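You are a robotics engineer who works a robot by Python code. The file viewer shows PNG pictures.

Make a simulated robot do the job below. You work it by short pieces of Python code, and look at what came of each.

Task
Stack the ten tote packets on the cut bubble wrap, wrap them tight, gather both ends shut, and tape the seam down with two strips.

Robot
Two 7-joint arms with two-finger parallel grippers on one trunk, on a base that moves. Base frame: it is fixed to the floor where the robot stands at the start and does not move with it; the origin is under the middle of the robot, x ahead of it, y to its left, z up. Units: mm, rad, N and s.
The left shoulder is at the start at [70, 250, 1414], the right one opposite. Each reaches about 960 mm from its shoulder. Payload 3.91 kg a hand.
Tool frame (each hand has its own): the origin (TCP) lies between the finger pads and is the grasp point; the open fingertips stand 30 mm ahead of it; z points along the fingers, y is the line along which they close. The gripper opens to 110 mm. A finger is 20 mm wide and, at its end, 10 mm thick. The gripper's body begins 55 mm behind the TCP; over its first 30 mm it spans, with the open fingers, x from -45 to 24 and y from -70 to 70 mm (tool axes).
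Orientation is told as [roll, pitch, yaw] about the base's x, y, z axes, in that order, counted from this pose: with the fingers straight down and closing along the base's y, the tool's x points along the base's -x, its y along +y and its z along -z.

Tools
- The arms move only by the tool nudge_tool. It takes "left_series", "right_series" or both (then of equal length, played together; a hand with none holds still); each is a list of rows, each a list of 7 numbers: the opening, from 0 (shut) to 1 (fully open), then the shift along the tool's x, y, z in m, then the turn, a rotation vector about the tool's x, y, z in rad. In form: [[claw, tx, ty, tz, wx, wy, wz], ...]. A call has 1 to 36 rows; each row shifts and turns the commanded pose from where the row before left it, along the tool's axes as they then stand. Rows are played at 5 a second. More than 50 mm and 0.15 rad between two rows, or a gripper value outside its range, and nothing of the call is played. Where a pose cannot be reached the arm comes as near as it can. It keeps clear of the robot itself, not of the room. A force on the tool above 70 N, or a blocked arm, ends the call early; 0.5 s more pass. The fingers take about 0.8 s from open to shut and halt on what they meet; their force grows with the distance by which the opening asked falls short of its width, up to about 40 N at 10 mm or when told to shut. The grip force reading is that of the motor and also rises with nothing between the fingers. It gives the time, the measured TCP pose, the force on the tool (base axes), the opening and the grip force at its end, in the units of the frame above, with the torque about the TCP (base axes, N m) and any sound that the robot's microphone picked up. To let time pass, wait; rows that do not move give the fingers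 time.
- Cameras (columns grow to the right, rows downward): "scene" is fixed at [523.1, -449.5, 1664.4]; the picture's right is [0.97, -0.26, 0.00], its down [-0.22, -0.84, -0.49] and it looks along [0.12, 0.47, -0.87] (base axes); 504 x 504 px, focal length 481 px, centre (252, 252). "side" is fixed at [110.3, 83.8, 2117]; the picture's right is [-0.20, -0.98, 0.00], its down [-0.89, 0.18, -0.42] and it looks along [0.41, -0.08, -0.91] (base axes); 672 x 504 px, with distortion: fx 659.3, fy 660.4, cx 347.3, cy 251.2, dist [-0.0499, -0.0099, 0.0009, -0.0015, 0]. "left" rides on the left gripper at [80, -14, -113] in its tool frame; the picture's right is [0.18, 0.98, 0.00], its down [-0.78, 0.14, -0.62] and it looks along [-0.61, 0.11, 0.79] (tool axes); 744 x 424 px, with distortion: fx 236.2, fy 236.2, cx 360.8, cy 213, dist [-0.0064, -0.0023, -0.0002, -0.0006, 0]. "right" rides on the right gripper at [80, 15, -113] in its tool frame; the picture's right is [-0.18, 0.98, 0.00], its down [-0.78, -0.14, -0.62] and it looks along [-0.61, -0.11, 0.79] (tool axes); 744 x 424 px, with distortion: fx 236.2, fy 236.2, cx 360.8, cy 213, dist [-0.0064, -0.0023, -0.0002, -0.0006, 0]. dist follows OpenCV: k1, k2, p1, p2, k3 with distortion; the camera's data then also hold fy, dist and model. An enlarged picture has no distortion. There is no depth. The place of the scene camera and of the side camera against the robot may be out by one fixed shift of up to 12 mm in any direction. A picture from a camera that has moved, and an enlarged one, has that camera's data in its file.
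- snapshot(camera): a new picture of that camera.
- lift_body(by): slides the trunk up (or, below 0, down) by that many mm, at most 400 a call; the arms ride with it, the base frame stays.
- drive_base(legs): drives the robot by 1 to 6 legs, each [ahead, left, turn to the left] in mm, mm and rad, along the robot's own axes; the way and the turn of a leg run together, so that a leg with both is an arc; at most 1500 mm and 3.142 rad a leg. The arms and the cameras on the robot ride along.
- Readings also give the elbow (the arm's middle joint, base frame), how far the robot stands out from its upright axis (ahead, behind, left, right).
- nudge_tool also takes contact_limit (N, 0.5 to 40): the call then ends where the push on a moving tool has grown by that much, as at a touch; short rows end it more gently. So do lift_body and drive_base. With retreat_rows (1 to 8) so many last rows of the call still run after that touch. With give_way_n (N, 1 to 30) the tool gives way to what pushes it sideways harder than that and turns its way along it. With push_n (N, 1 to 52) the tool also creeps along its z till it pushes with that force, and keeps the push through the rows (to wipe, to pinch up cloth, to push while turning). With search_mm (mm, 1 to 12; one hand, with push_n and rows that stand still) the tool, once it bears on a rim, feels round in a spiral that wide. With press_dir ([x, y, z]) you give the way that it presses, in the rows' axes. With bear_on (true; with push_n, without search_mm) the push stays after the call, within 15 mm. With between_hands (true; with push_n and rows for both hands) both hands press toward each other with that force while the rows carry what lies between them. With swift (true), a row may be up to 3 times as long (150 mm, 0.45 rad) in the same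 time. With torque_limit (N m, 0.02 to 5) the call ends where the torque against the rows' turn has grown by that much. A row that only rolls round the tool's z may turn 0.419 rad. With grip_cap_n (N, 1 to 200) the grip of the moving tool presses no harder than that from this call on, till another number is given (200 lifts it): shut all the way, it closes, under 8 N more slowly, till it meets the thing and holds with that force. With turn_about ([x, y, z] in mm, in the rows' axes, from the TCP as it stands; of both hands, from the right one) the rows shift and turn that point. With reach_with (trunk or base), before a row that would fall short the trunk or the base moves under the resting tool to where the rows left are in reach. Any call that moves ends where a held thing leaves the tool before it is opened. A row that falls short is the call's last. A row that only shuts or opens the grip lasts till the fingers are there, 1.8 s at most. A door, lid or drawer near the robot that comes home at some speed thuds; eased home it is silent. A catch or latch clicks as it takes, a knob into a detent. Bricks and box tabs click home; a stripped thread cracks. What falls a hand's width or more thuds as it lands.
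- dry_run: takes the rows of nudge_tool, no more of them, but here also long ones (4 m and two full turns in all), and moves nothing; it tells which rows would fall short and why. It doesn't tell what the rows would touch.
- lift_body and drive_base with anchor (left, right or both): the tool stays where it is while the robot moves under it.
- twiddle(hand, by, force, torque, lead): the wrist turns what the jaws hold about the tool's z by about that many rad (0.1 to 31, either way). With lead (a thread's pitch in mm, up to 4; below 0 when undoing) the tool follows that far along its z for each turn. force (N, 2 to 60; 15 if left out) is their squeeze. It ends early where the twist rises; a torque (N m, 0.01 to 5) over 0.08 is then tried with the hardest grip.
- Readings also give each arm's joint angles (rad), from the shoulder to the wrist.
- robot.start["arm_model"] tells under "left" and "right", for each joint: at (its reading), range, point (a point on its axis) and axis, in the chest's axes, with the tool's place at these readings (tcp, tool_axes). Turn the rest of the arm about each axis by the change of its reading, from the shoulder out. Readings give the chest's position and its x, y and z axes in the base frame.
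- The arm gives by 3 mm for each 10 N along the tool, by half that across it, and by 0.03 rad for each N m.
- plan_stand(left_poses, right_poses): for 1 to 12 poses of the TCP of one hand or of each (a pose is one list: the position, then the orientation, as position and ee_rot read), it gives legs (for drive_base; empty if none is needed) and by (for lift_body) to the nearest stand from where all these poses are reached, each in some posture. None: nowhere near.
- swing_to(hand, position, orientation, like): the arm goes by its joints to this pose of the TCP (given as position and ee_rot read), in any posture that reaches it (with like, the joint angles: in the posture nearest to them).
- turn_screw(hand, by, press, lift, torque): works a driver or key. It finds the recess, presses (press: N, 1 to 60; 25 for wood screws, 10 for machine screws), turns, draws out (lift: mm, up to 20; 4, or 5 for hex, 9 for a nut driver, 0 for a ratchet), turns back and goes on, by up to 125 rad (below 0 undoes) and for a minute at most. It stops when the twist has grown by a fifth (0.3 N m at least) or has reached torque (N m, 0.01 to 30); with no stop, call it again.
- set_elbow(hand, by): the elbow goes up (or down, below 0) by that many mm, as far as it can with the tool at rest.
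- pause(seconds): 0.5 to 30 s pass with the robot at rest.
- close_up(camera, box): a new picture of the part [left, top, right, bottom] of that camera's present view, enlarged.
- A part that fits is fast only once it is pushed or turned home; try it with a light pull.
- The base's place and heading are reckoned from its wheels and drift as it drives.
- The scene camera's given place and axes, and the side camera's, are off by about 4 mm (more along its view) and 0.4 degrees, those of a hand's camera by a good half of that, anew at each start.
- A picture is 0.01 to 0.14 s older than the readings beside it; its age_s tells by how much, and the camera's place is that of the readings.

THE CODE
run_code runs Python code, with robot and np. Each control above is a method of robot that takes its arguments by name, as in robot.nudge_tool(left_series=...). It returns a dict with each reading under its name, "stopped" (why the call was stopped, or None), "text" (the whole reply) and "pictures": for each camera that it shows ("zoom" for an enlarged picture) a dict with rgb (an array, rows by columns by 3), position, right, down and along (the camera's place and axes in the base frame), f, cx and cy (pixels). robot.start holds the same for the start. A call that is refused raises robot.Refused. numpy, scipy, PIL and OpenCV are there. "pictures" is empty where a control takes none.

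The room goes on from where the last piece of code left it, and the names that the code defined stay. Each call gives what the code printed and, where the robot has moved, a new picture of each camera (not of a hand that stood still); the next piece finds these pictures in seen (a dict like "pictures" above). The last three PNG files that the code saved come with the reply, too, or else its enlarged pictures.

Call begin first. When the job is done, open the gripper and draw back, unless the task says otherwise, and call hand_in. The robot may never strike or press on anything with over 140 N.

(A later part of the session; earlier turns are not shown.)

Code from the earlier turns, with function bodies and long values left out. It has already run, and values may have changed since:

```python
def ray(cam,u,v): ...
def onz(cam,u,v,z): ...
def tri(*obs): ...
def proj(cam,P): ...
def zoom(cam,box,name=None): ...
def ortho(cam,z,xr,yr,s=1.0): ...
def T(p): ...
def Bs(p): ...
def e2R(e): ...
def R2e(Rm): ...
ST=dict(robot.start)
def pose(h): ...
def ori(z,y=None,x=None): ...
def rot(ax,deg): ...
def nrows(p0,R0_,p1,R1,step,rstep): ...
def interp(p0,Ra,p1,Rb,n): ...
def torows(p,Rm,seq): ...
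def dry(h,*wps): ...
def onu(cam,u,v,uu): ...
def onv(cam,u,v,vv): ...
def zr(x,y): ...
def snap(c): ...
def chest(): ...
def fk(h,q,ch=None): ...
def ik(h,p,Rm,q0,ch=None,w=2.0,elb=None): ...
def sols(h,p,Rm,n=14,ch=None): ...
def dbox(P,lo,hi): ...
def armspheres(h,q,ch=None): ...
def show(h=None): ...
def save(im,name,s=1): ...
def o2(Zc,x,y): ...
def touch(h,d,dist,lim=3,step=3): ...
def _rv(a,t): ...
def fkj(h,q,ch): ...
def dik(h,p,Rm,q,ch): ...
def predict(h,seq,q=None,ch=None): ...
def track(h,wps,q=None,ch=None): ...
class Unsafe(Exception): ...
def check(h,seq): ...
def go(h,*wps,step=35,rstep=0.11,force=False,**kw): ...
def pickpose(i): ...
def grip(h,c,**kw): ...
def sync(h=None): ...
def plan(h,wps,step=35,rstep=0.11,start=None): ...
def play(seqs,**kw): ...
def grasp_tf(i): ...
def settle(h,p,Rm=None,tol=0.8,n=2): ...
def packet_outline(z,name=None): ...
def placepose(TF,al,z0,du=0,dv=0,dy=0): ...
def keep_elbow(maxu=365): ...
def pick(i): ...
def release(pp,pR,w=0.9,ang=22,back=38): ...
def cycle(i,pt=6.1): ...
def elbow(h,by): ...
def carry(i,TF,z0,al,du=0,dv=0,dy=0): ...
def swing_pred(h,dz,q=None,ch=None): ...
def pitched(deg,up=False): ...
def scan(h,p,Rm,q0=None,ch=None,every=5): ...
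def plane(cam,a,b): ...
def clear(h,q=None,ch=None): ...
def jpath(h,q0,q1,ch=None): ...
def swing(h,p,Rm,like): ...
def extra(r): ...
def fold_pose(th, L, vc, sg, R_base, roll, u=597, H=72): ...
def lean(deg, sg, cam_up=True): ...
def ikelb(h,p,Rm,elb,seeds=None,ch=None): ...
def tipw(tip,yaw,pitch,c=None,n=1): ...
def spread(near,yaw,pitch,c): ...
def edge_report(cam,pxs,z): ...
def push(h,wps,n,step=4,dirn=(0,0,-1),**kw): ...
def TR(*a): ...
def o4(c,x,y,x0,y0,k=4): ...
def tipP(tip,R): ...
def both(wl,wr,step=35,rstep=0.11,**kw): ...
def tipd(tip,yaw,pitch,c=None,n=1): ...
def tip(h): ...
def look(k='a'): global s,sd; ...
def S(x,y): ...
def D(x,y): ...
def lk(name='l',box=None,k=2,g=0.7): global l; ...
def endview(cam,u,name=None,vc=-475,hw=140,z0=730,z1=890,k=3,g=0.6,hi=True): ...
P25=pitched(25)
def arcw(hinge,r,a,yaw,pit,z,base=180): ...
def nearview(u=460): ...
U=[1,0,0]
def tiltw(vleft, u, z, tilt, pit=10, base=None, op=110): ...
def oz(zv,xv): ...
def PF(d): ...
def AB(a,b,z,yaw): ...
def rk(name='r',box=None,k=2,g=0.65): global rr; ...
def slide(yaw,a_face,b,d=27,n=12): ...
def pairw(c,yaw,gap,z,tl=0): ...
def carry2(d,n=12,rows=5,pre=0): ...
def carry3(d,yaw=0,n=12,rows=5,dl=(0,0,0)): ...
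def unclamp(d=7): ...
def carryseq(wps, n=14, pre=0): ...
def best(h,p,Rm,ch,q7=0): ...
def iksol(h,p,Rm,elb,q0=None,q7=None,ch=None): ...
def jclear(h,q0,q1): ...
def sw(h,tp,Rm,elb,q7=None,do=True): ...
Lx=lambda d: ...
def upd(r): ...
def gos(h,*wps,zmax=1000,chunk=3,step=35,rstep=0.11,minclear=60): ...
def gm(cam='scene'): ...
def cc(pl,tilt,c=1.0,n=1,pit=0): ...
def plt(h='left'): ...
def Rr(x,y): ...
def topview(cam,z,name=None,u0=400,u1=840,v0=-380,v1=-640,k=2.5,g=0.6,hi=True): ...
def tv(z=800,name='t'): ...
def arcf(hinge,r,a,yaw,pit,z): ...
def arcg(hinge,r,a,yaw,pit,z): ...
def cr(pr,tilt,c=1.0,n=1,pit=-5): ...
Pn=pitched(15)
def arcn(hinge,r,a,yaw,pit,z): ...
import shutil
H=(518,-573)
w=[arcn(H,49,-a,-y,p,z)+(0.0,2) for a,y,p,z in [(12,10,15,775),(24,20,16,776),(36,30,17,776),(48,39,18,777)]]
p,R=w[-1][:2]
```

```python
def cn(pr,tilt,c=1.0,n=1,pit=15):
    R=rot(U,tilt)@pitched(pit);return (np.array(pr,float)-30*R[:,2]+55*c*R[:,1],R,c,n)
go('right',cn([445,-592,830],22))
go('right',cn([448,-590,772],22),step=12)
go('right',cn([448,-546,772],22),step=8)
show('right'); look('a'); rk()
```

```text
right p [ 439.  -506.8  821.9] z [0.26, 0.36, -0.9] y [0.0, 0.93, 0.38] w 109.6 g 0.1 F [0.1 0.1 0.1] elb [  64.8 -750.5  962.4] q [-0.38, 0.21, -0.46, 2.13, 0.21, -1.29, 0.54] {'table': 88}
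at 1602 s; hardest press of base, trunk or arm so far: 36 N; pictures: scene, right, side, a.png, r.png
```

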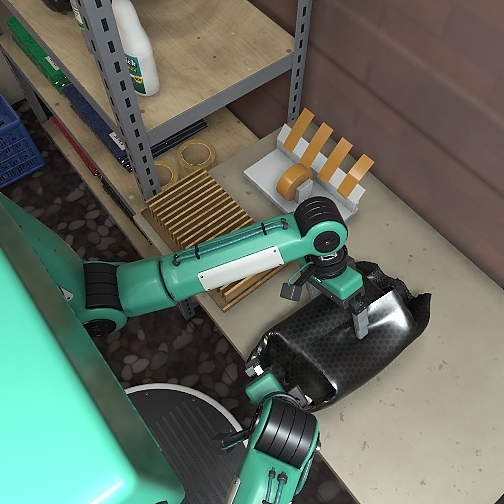

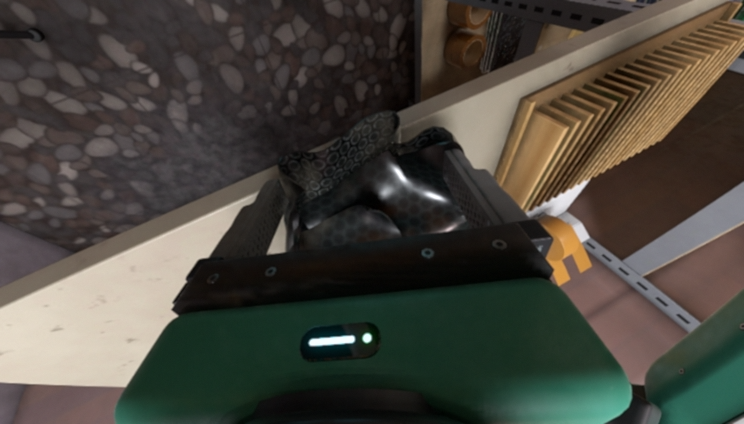

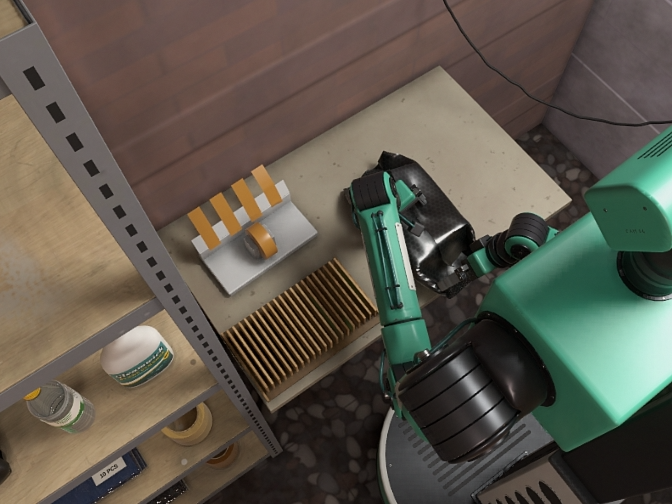

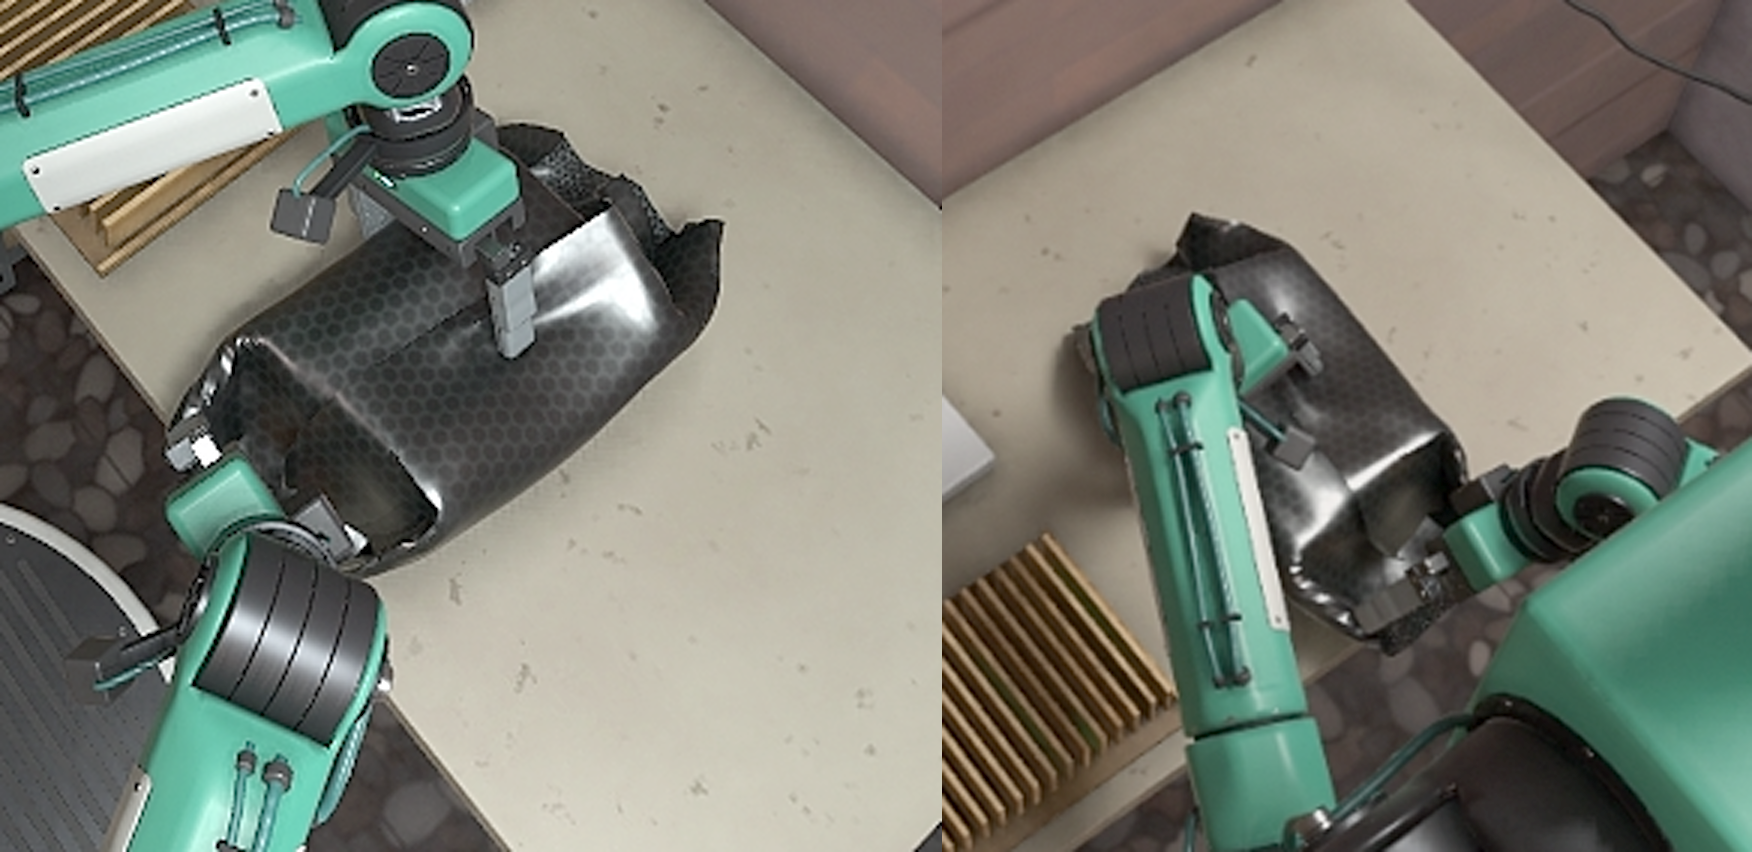

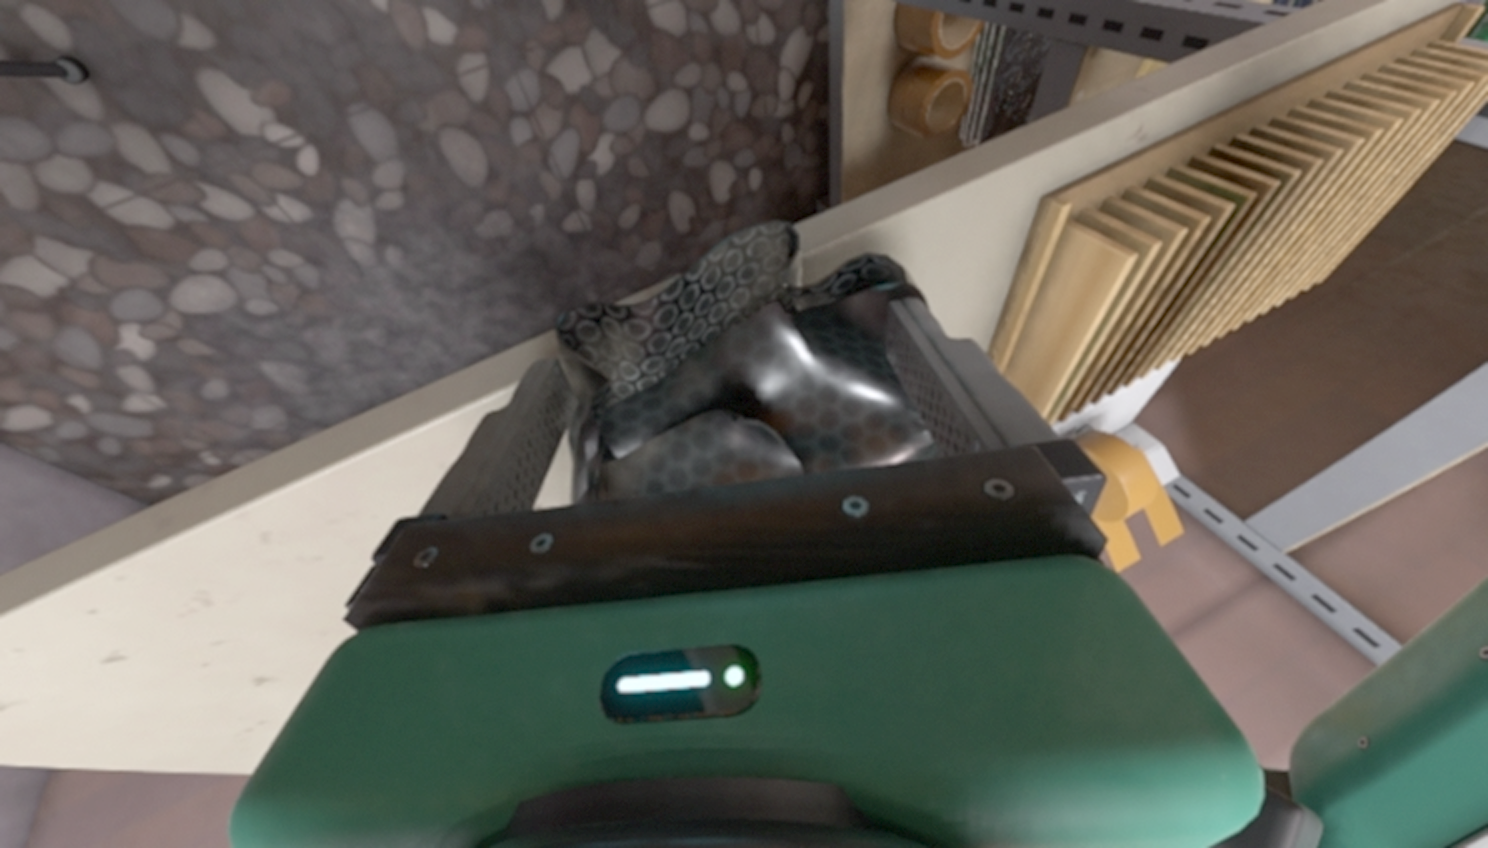

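```python
go('right',cn([446,-560,772],24),cn([442,-558,772],38),step=8,rstep=0.07)
go('right',cn([440,-533,772],36),step=8)
go('right',cn([440,-533,772],24),step=8,rstep=0.06)
show('right'); look('a'); rk()
```

```text
right p [ 431.3 -493.7  817.9] z [0.26, 0.39, -0.88] y [0.0, 0.91, 0.41] w 109.6 g 0.2 F [ 0.  -0.2 -0.3] elb [  58.3 -747.5  965.9] q [-0.4, 0.2, -0.47, 2.12, 0.22, -1.25, 0.54] {'table': 85}
at 1606 s; hardest press of base, trunk or arm so far: 36 N; pictures: scene, right, side, a.png, r.png
```

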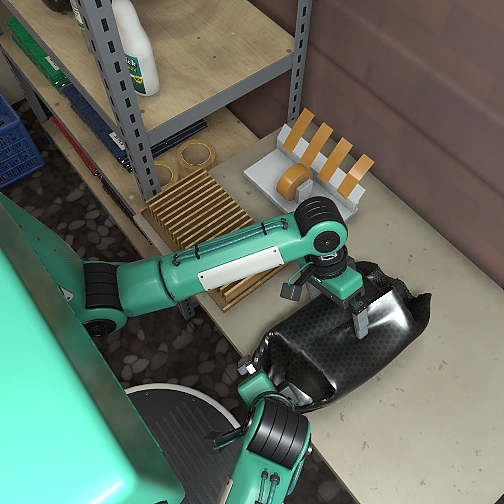

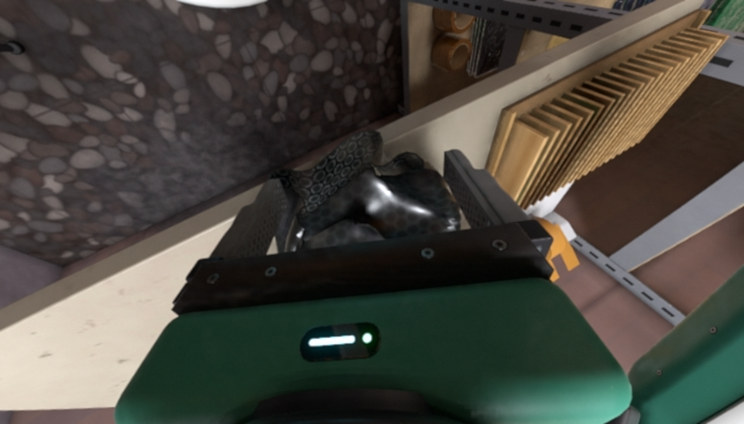

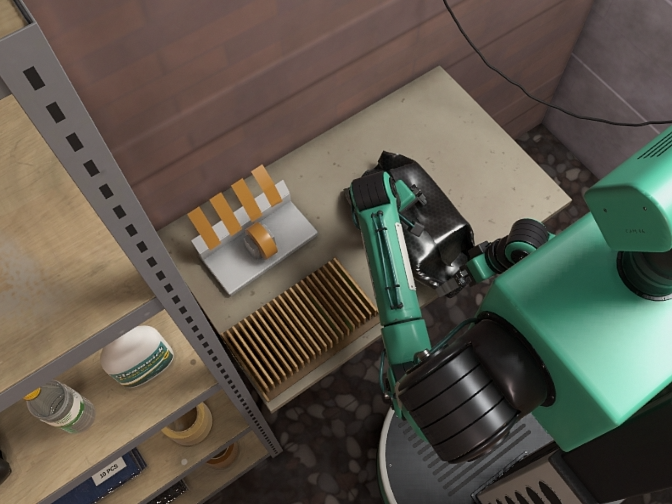

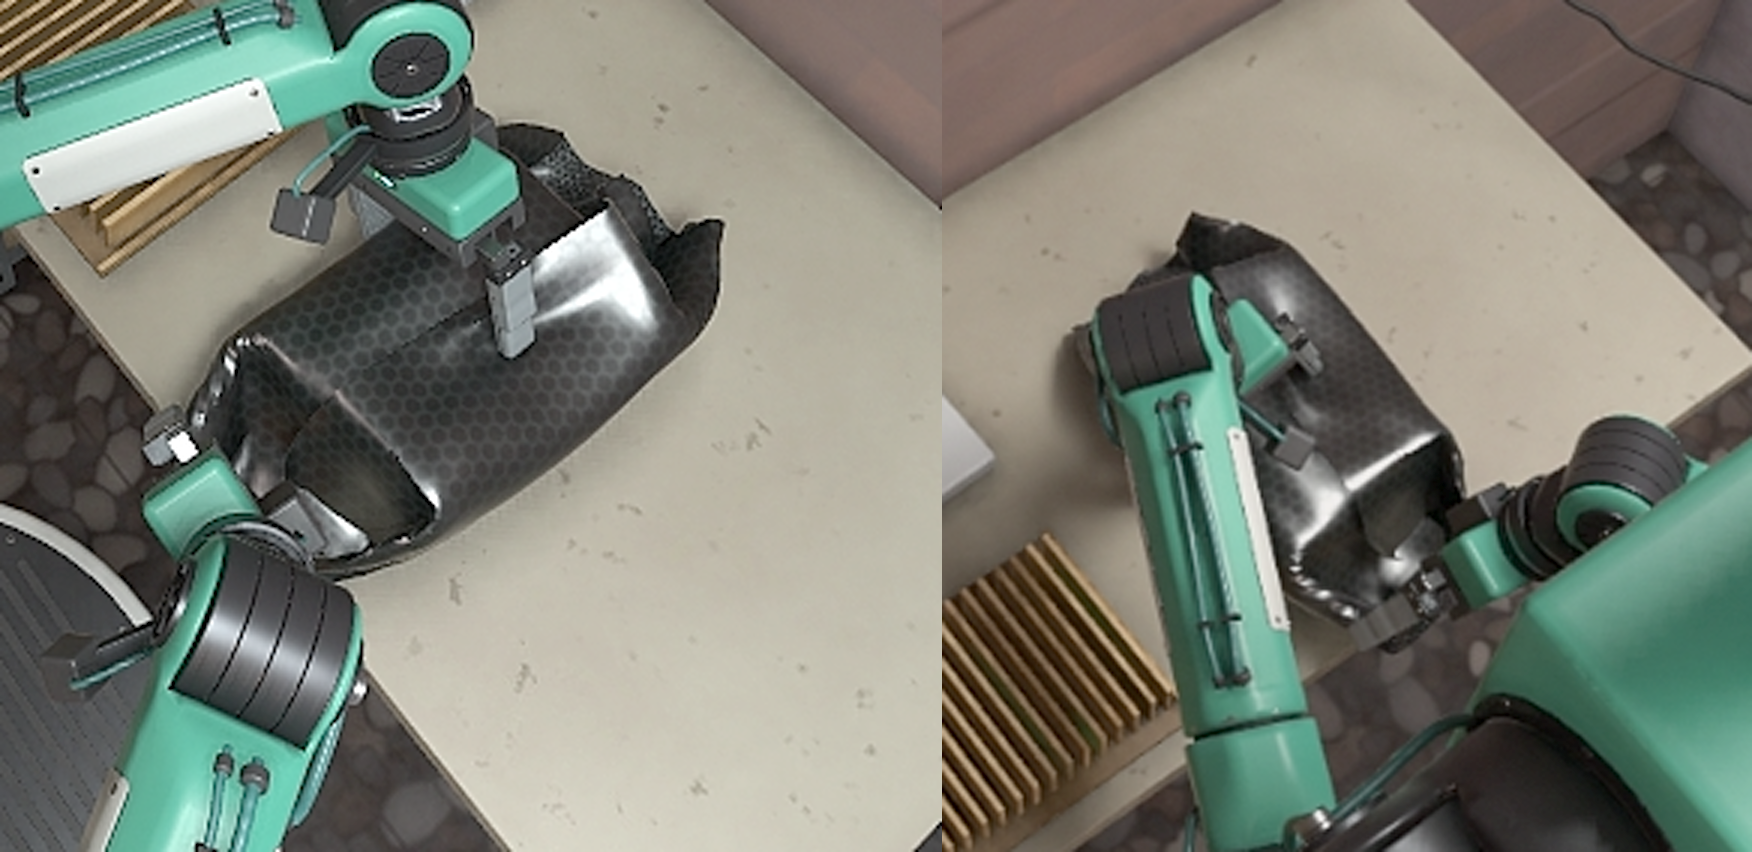

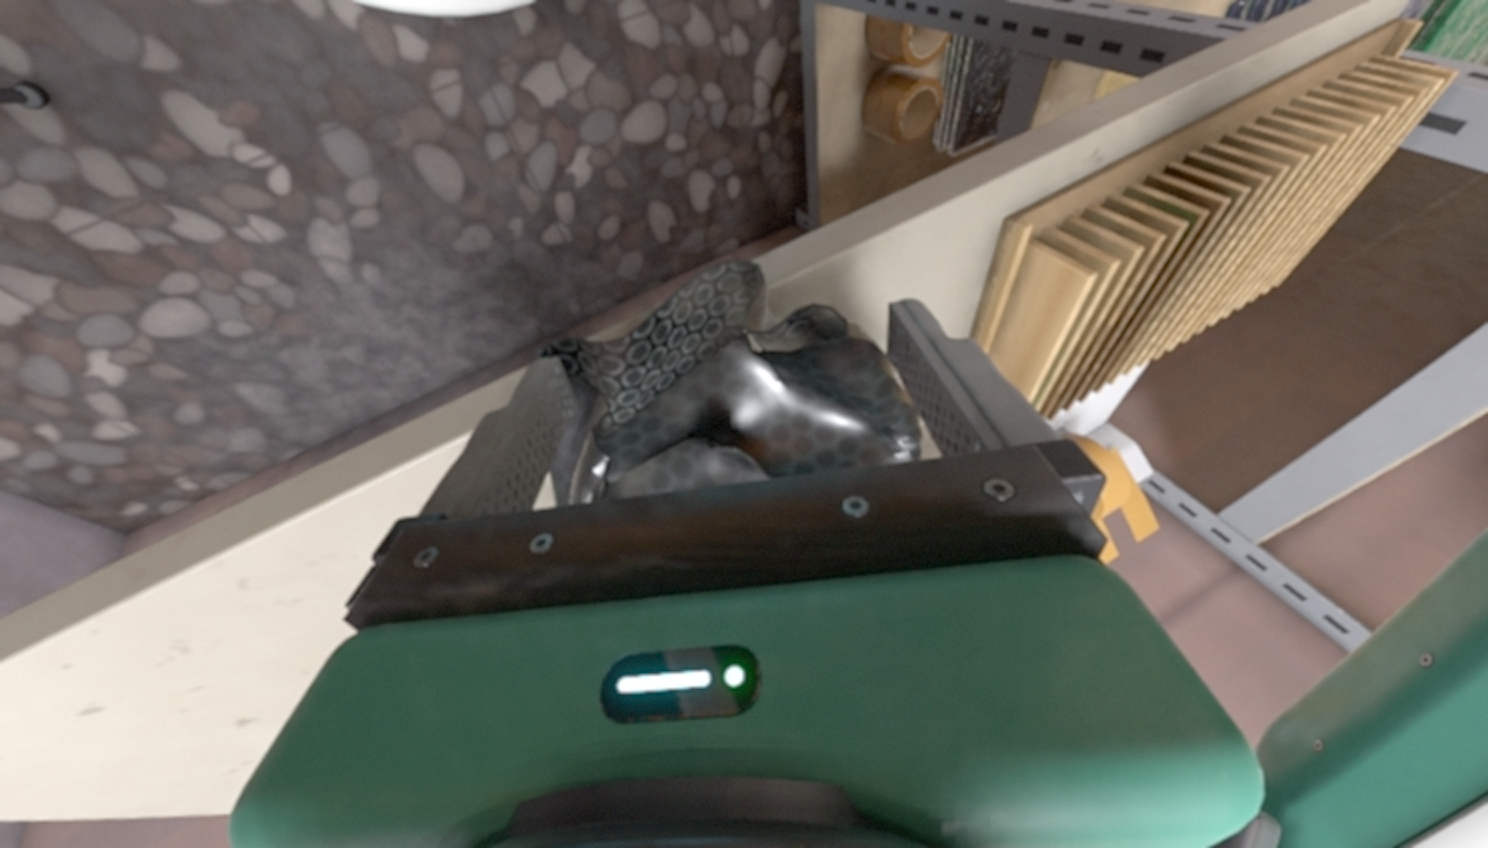

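```python
go('right',cn([444,-535,768],0),step=8,rstep=0.06)
rk();shutil.copy('r.png','r1.png')
go('right',(tipP([452,-492,767],Pn),Pn,0.75,3),(tipP([461,-494,767],Pn),Pn,0.5,3),(tipP([468,-495,767],Pn),Pn,0.3,3))
show('right'); look('a'); rk()
```

```text
right p [ 459.7 -495.4  796.3] z [0.26, -0.0, -0.97] y [-0.0, 1.0, -0.0] w 33.5 g 0.5 F [-0.4  0.9  3. ] elb [ 100.9 -700.7  949.4] q [-0.27, 0.09, -0.6, 1.99, -0.22, -1.5, 0.58] {'table': 84}
at 1610 s; hardest press of base, trunk or arm so far: 36 N; pictures: scene, right, side, r1.png, a.png, r.png
```

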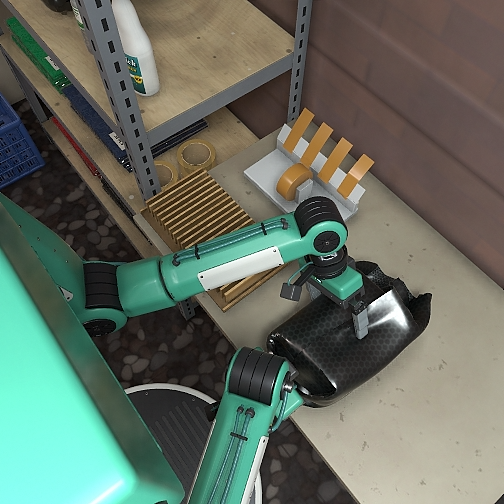

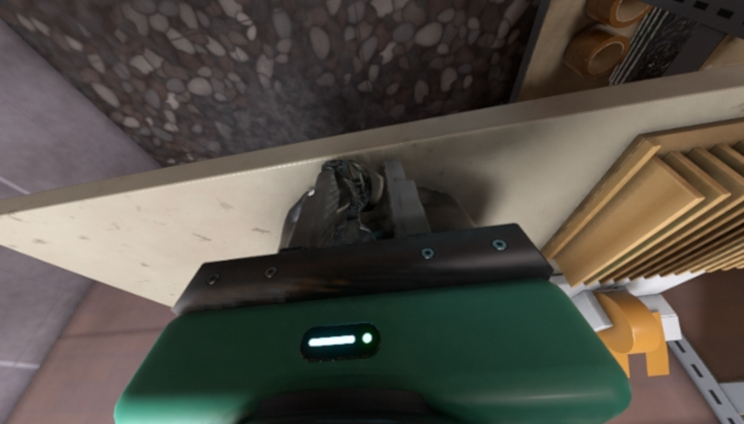

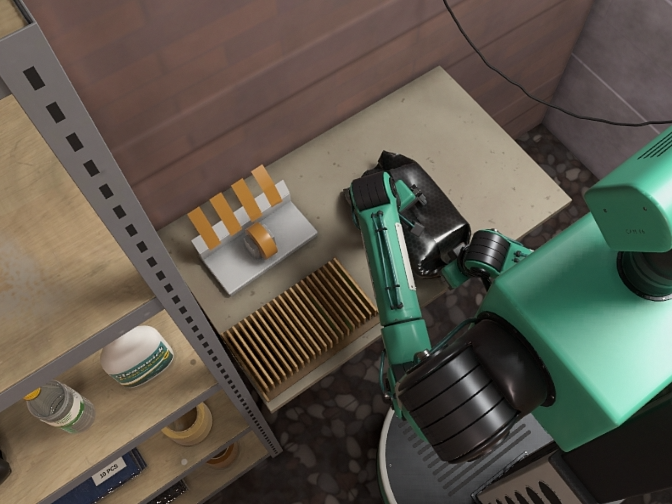

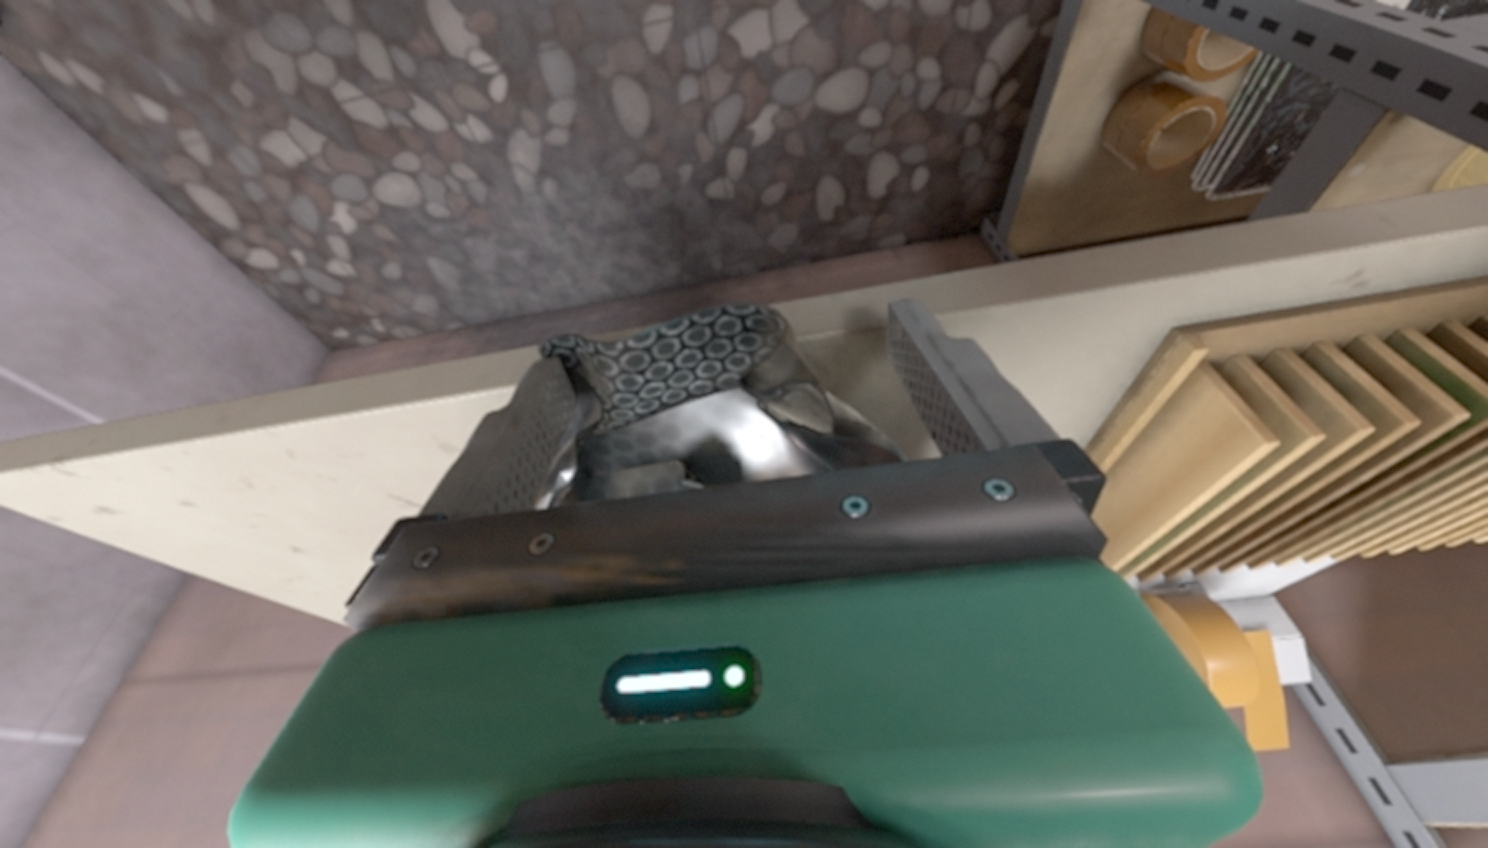

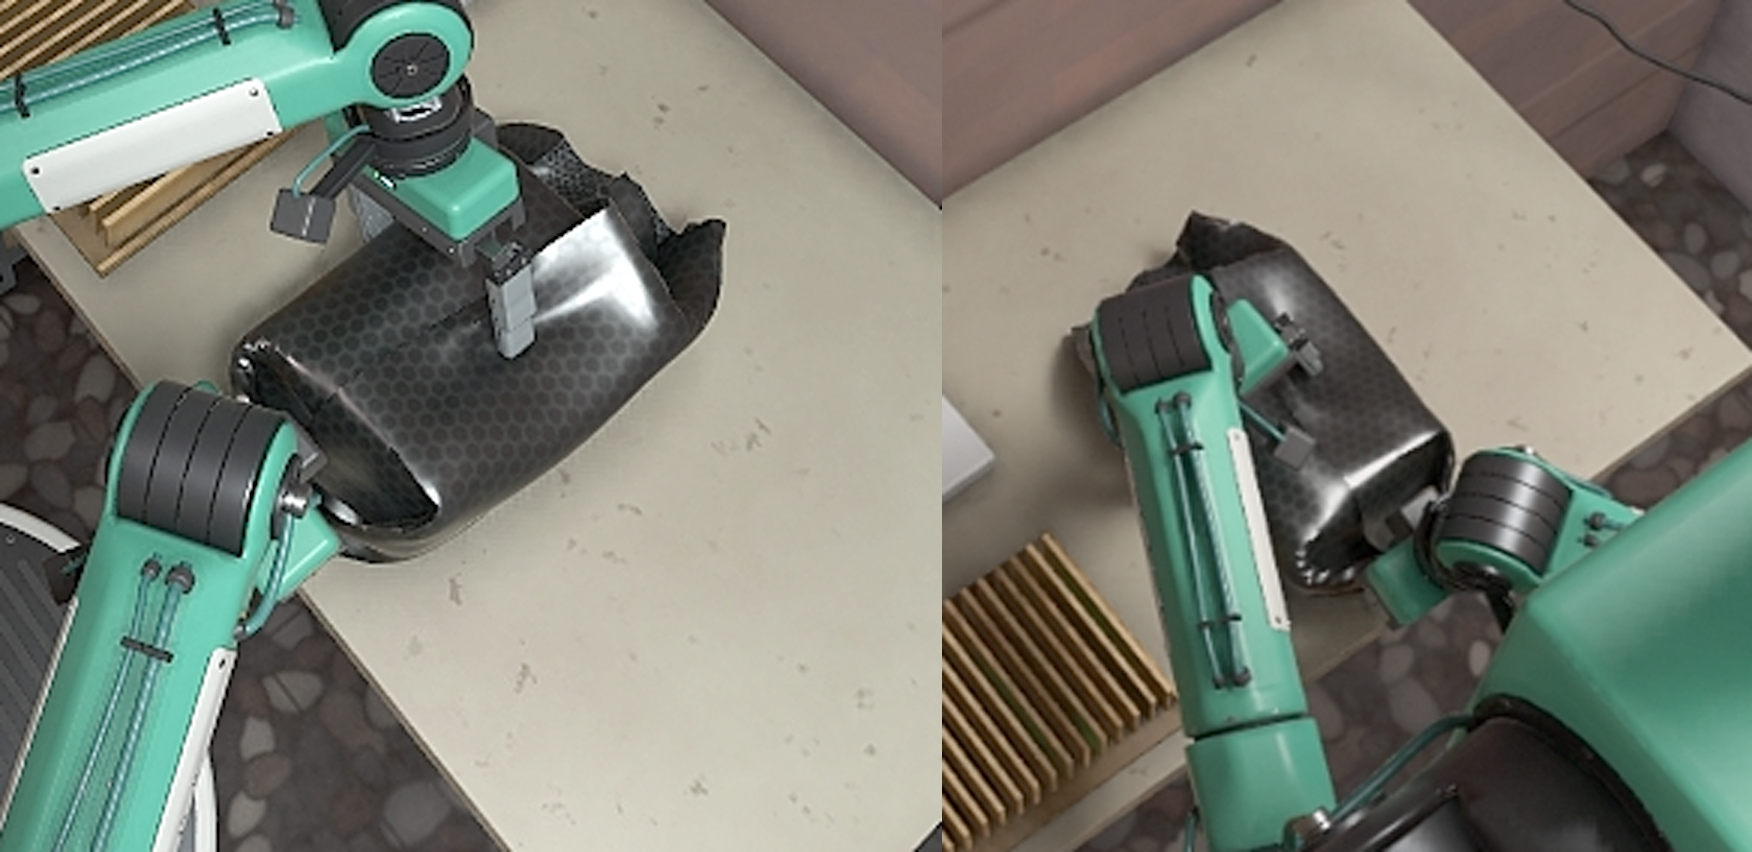

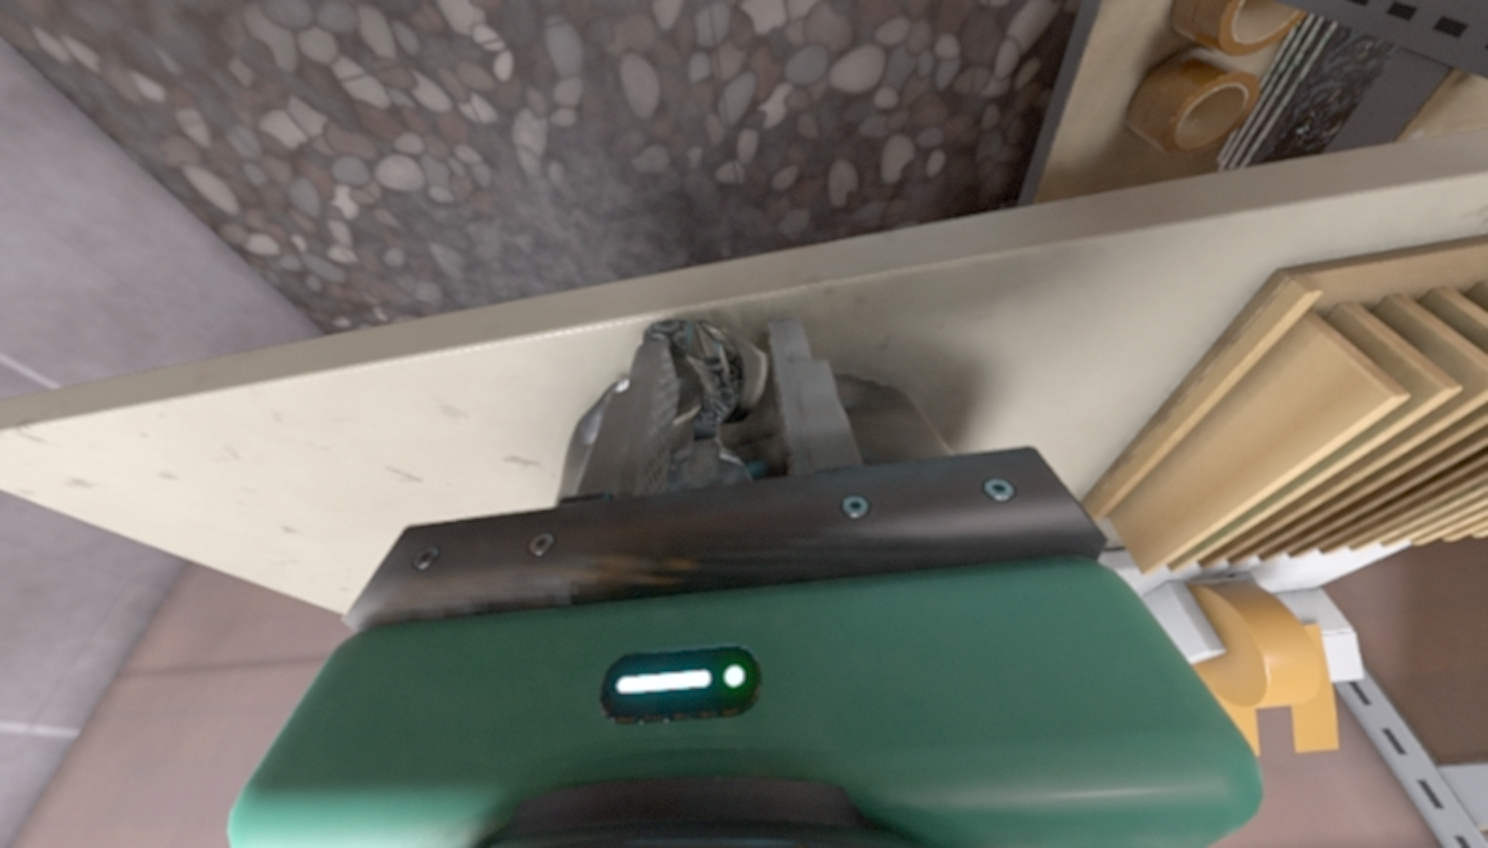

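```python
go('right',(tipP([476,-496,769],Pn),Pn,0.2,3),(tipP([479,-496,769],Pn),Pn,0.0,4))
grip('right',0.0);show('right')
robot.pause(seconds=2)
look('a'); rk()
```

```text
right p [ 469.9 -496.1  797.7] z [0.26, -0.0, -0.97] y [-0.0, 1.0, -0.0] w 7.5 g 33.3 F [-0.6  0.6  2.6] elb [ 114.7 -697.9  947.6] q [-0.24, 0.08, -0.59, 1.98, -0.22, -1.51, 0.57] {'table': 85}
at 1616 s; hardest press of base, trunk or arm so far: 36 N; pictures: scene, right, side, a.png, r.png
```

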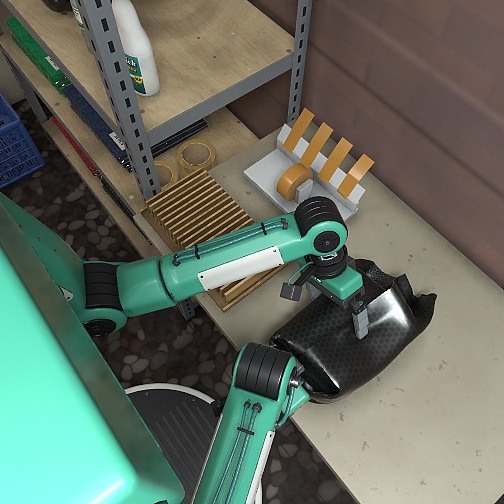

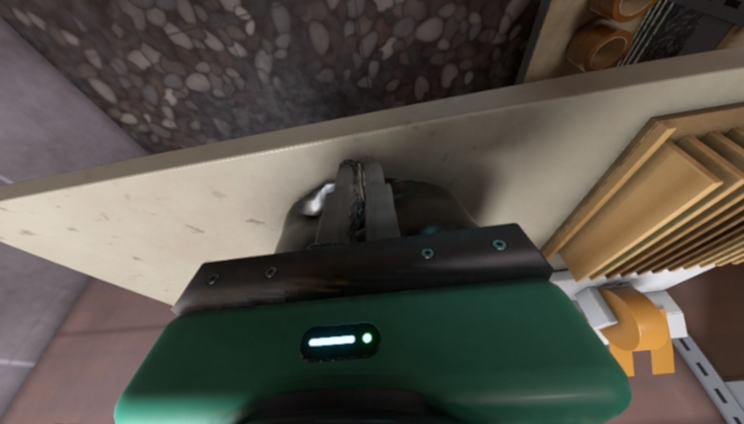

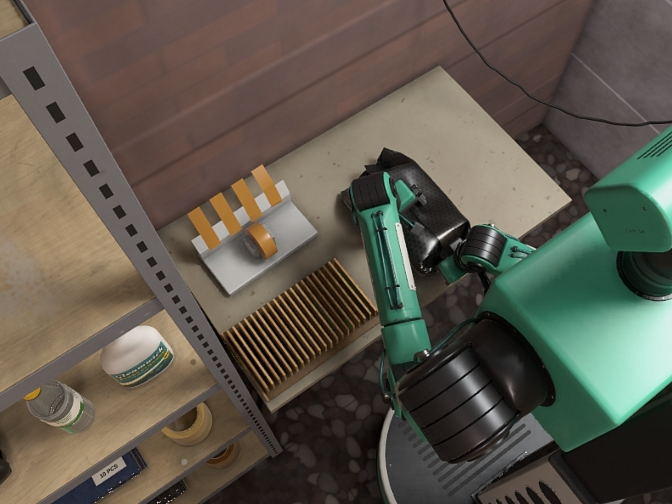

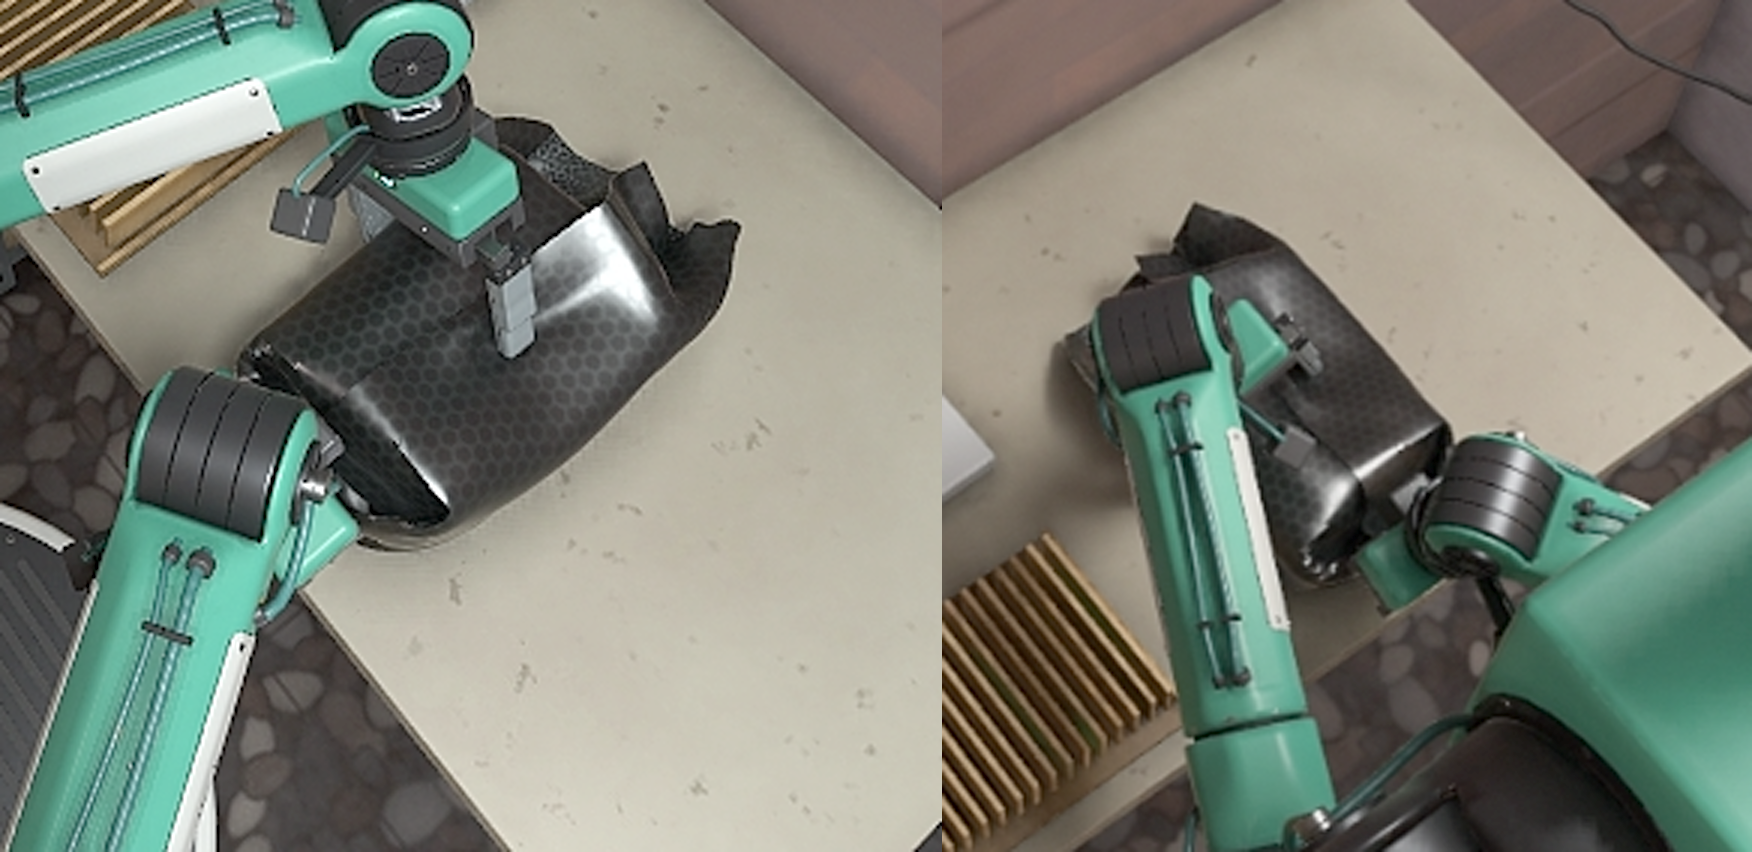

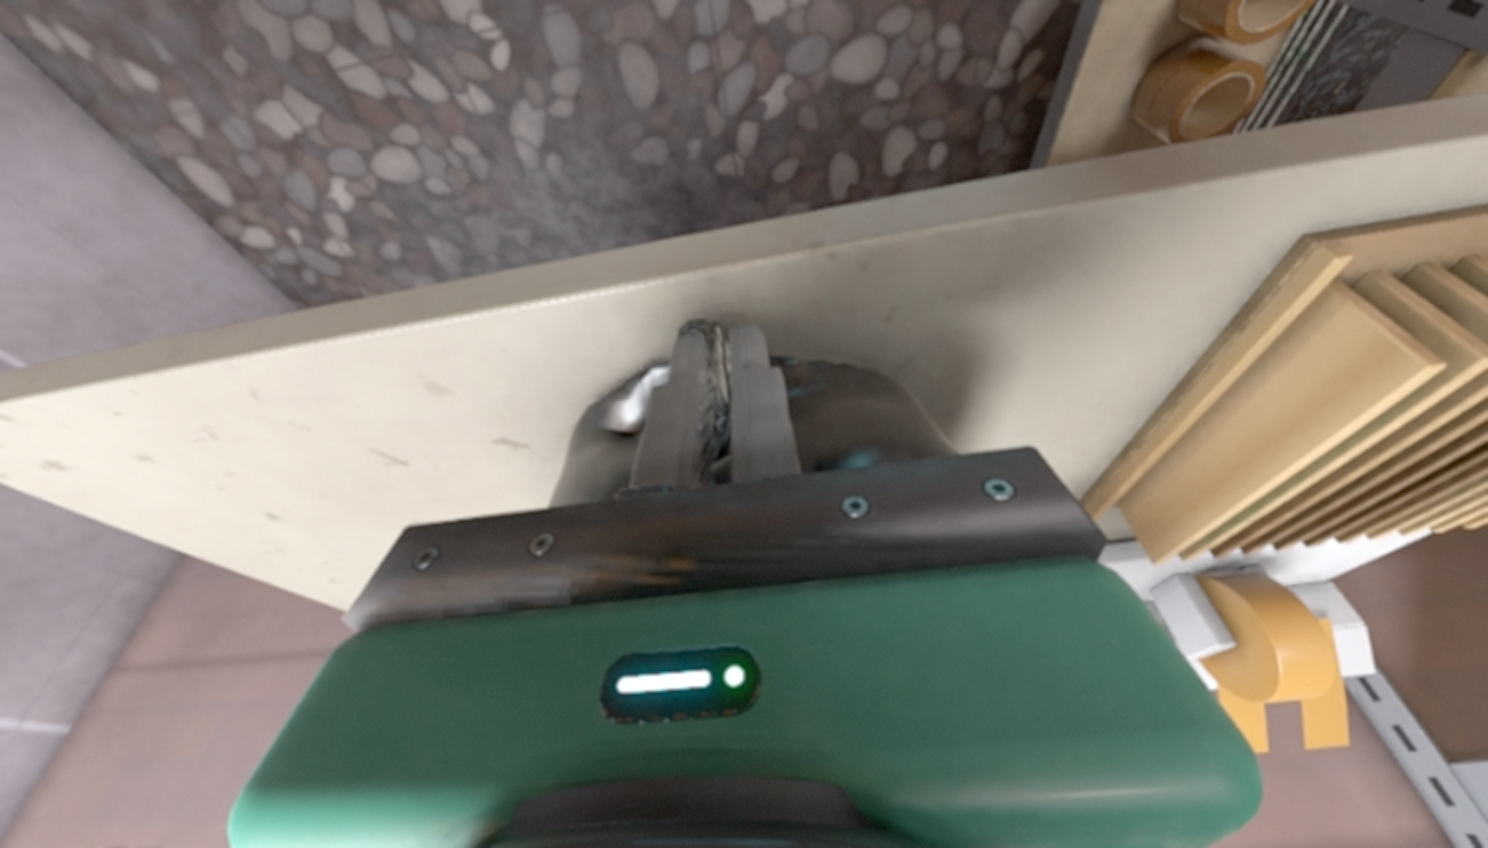

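```python
go('right',(tipP([477,-496,771],Pn),Pn,0.25,4),(tipP([472,-496,772],Pn),Pn,0.55,4))
rk();shutil.copy('r.png','r1.png')
go('right',(tipP([440,-496,785],P25),P25,0.7,3),step=12)
go('right',(tipP([410,-510,860],pitched(35)),pitched(35),0.7,1))
show('right'); look('a'); rk()
```

```text
right p [ 393.4 -510.   884.1] z [0.57, -0.0, -0.82] y [-0.0, 1.0, -0.0] w 76.5 g 0.0 F [-0.5 -0.4 -0.5] elb [   9.8 -752.5  989.7] q [-0.52, 0.22, -0.75, 2.3, -0.61, -1.3, 0.73] {'lamp': 114}
at 1621 s; hardest press of base, trunk or arm so far: 36 N; pictures: scene, right, side, r1.png, a.png, r.png
```

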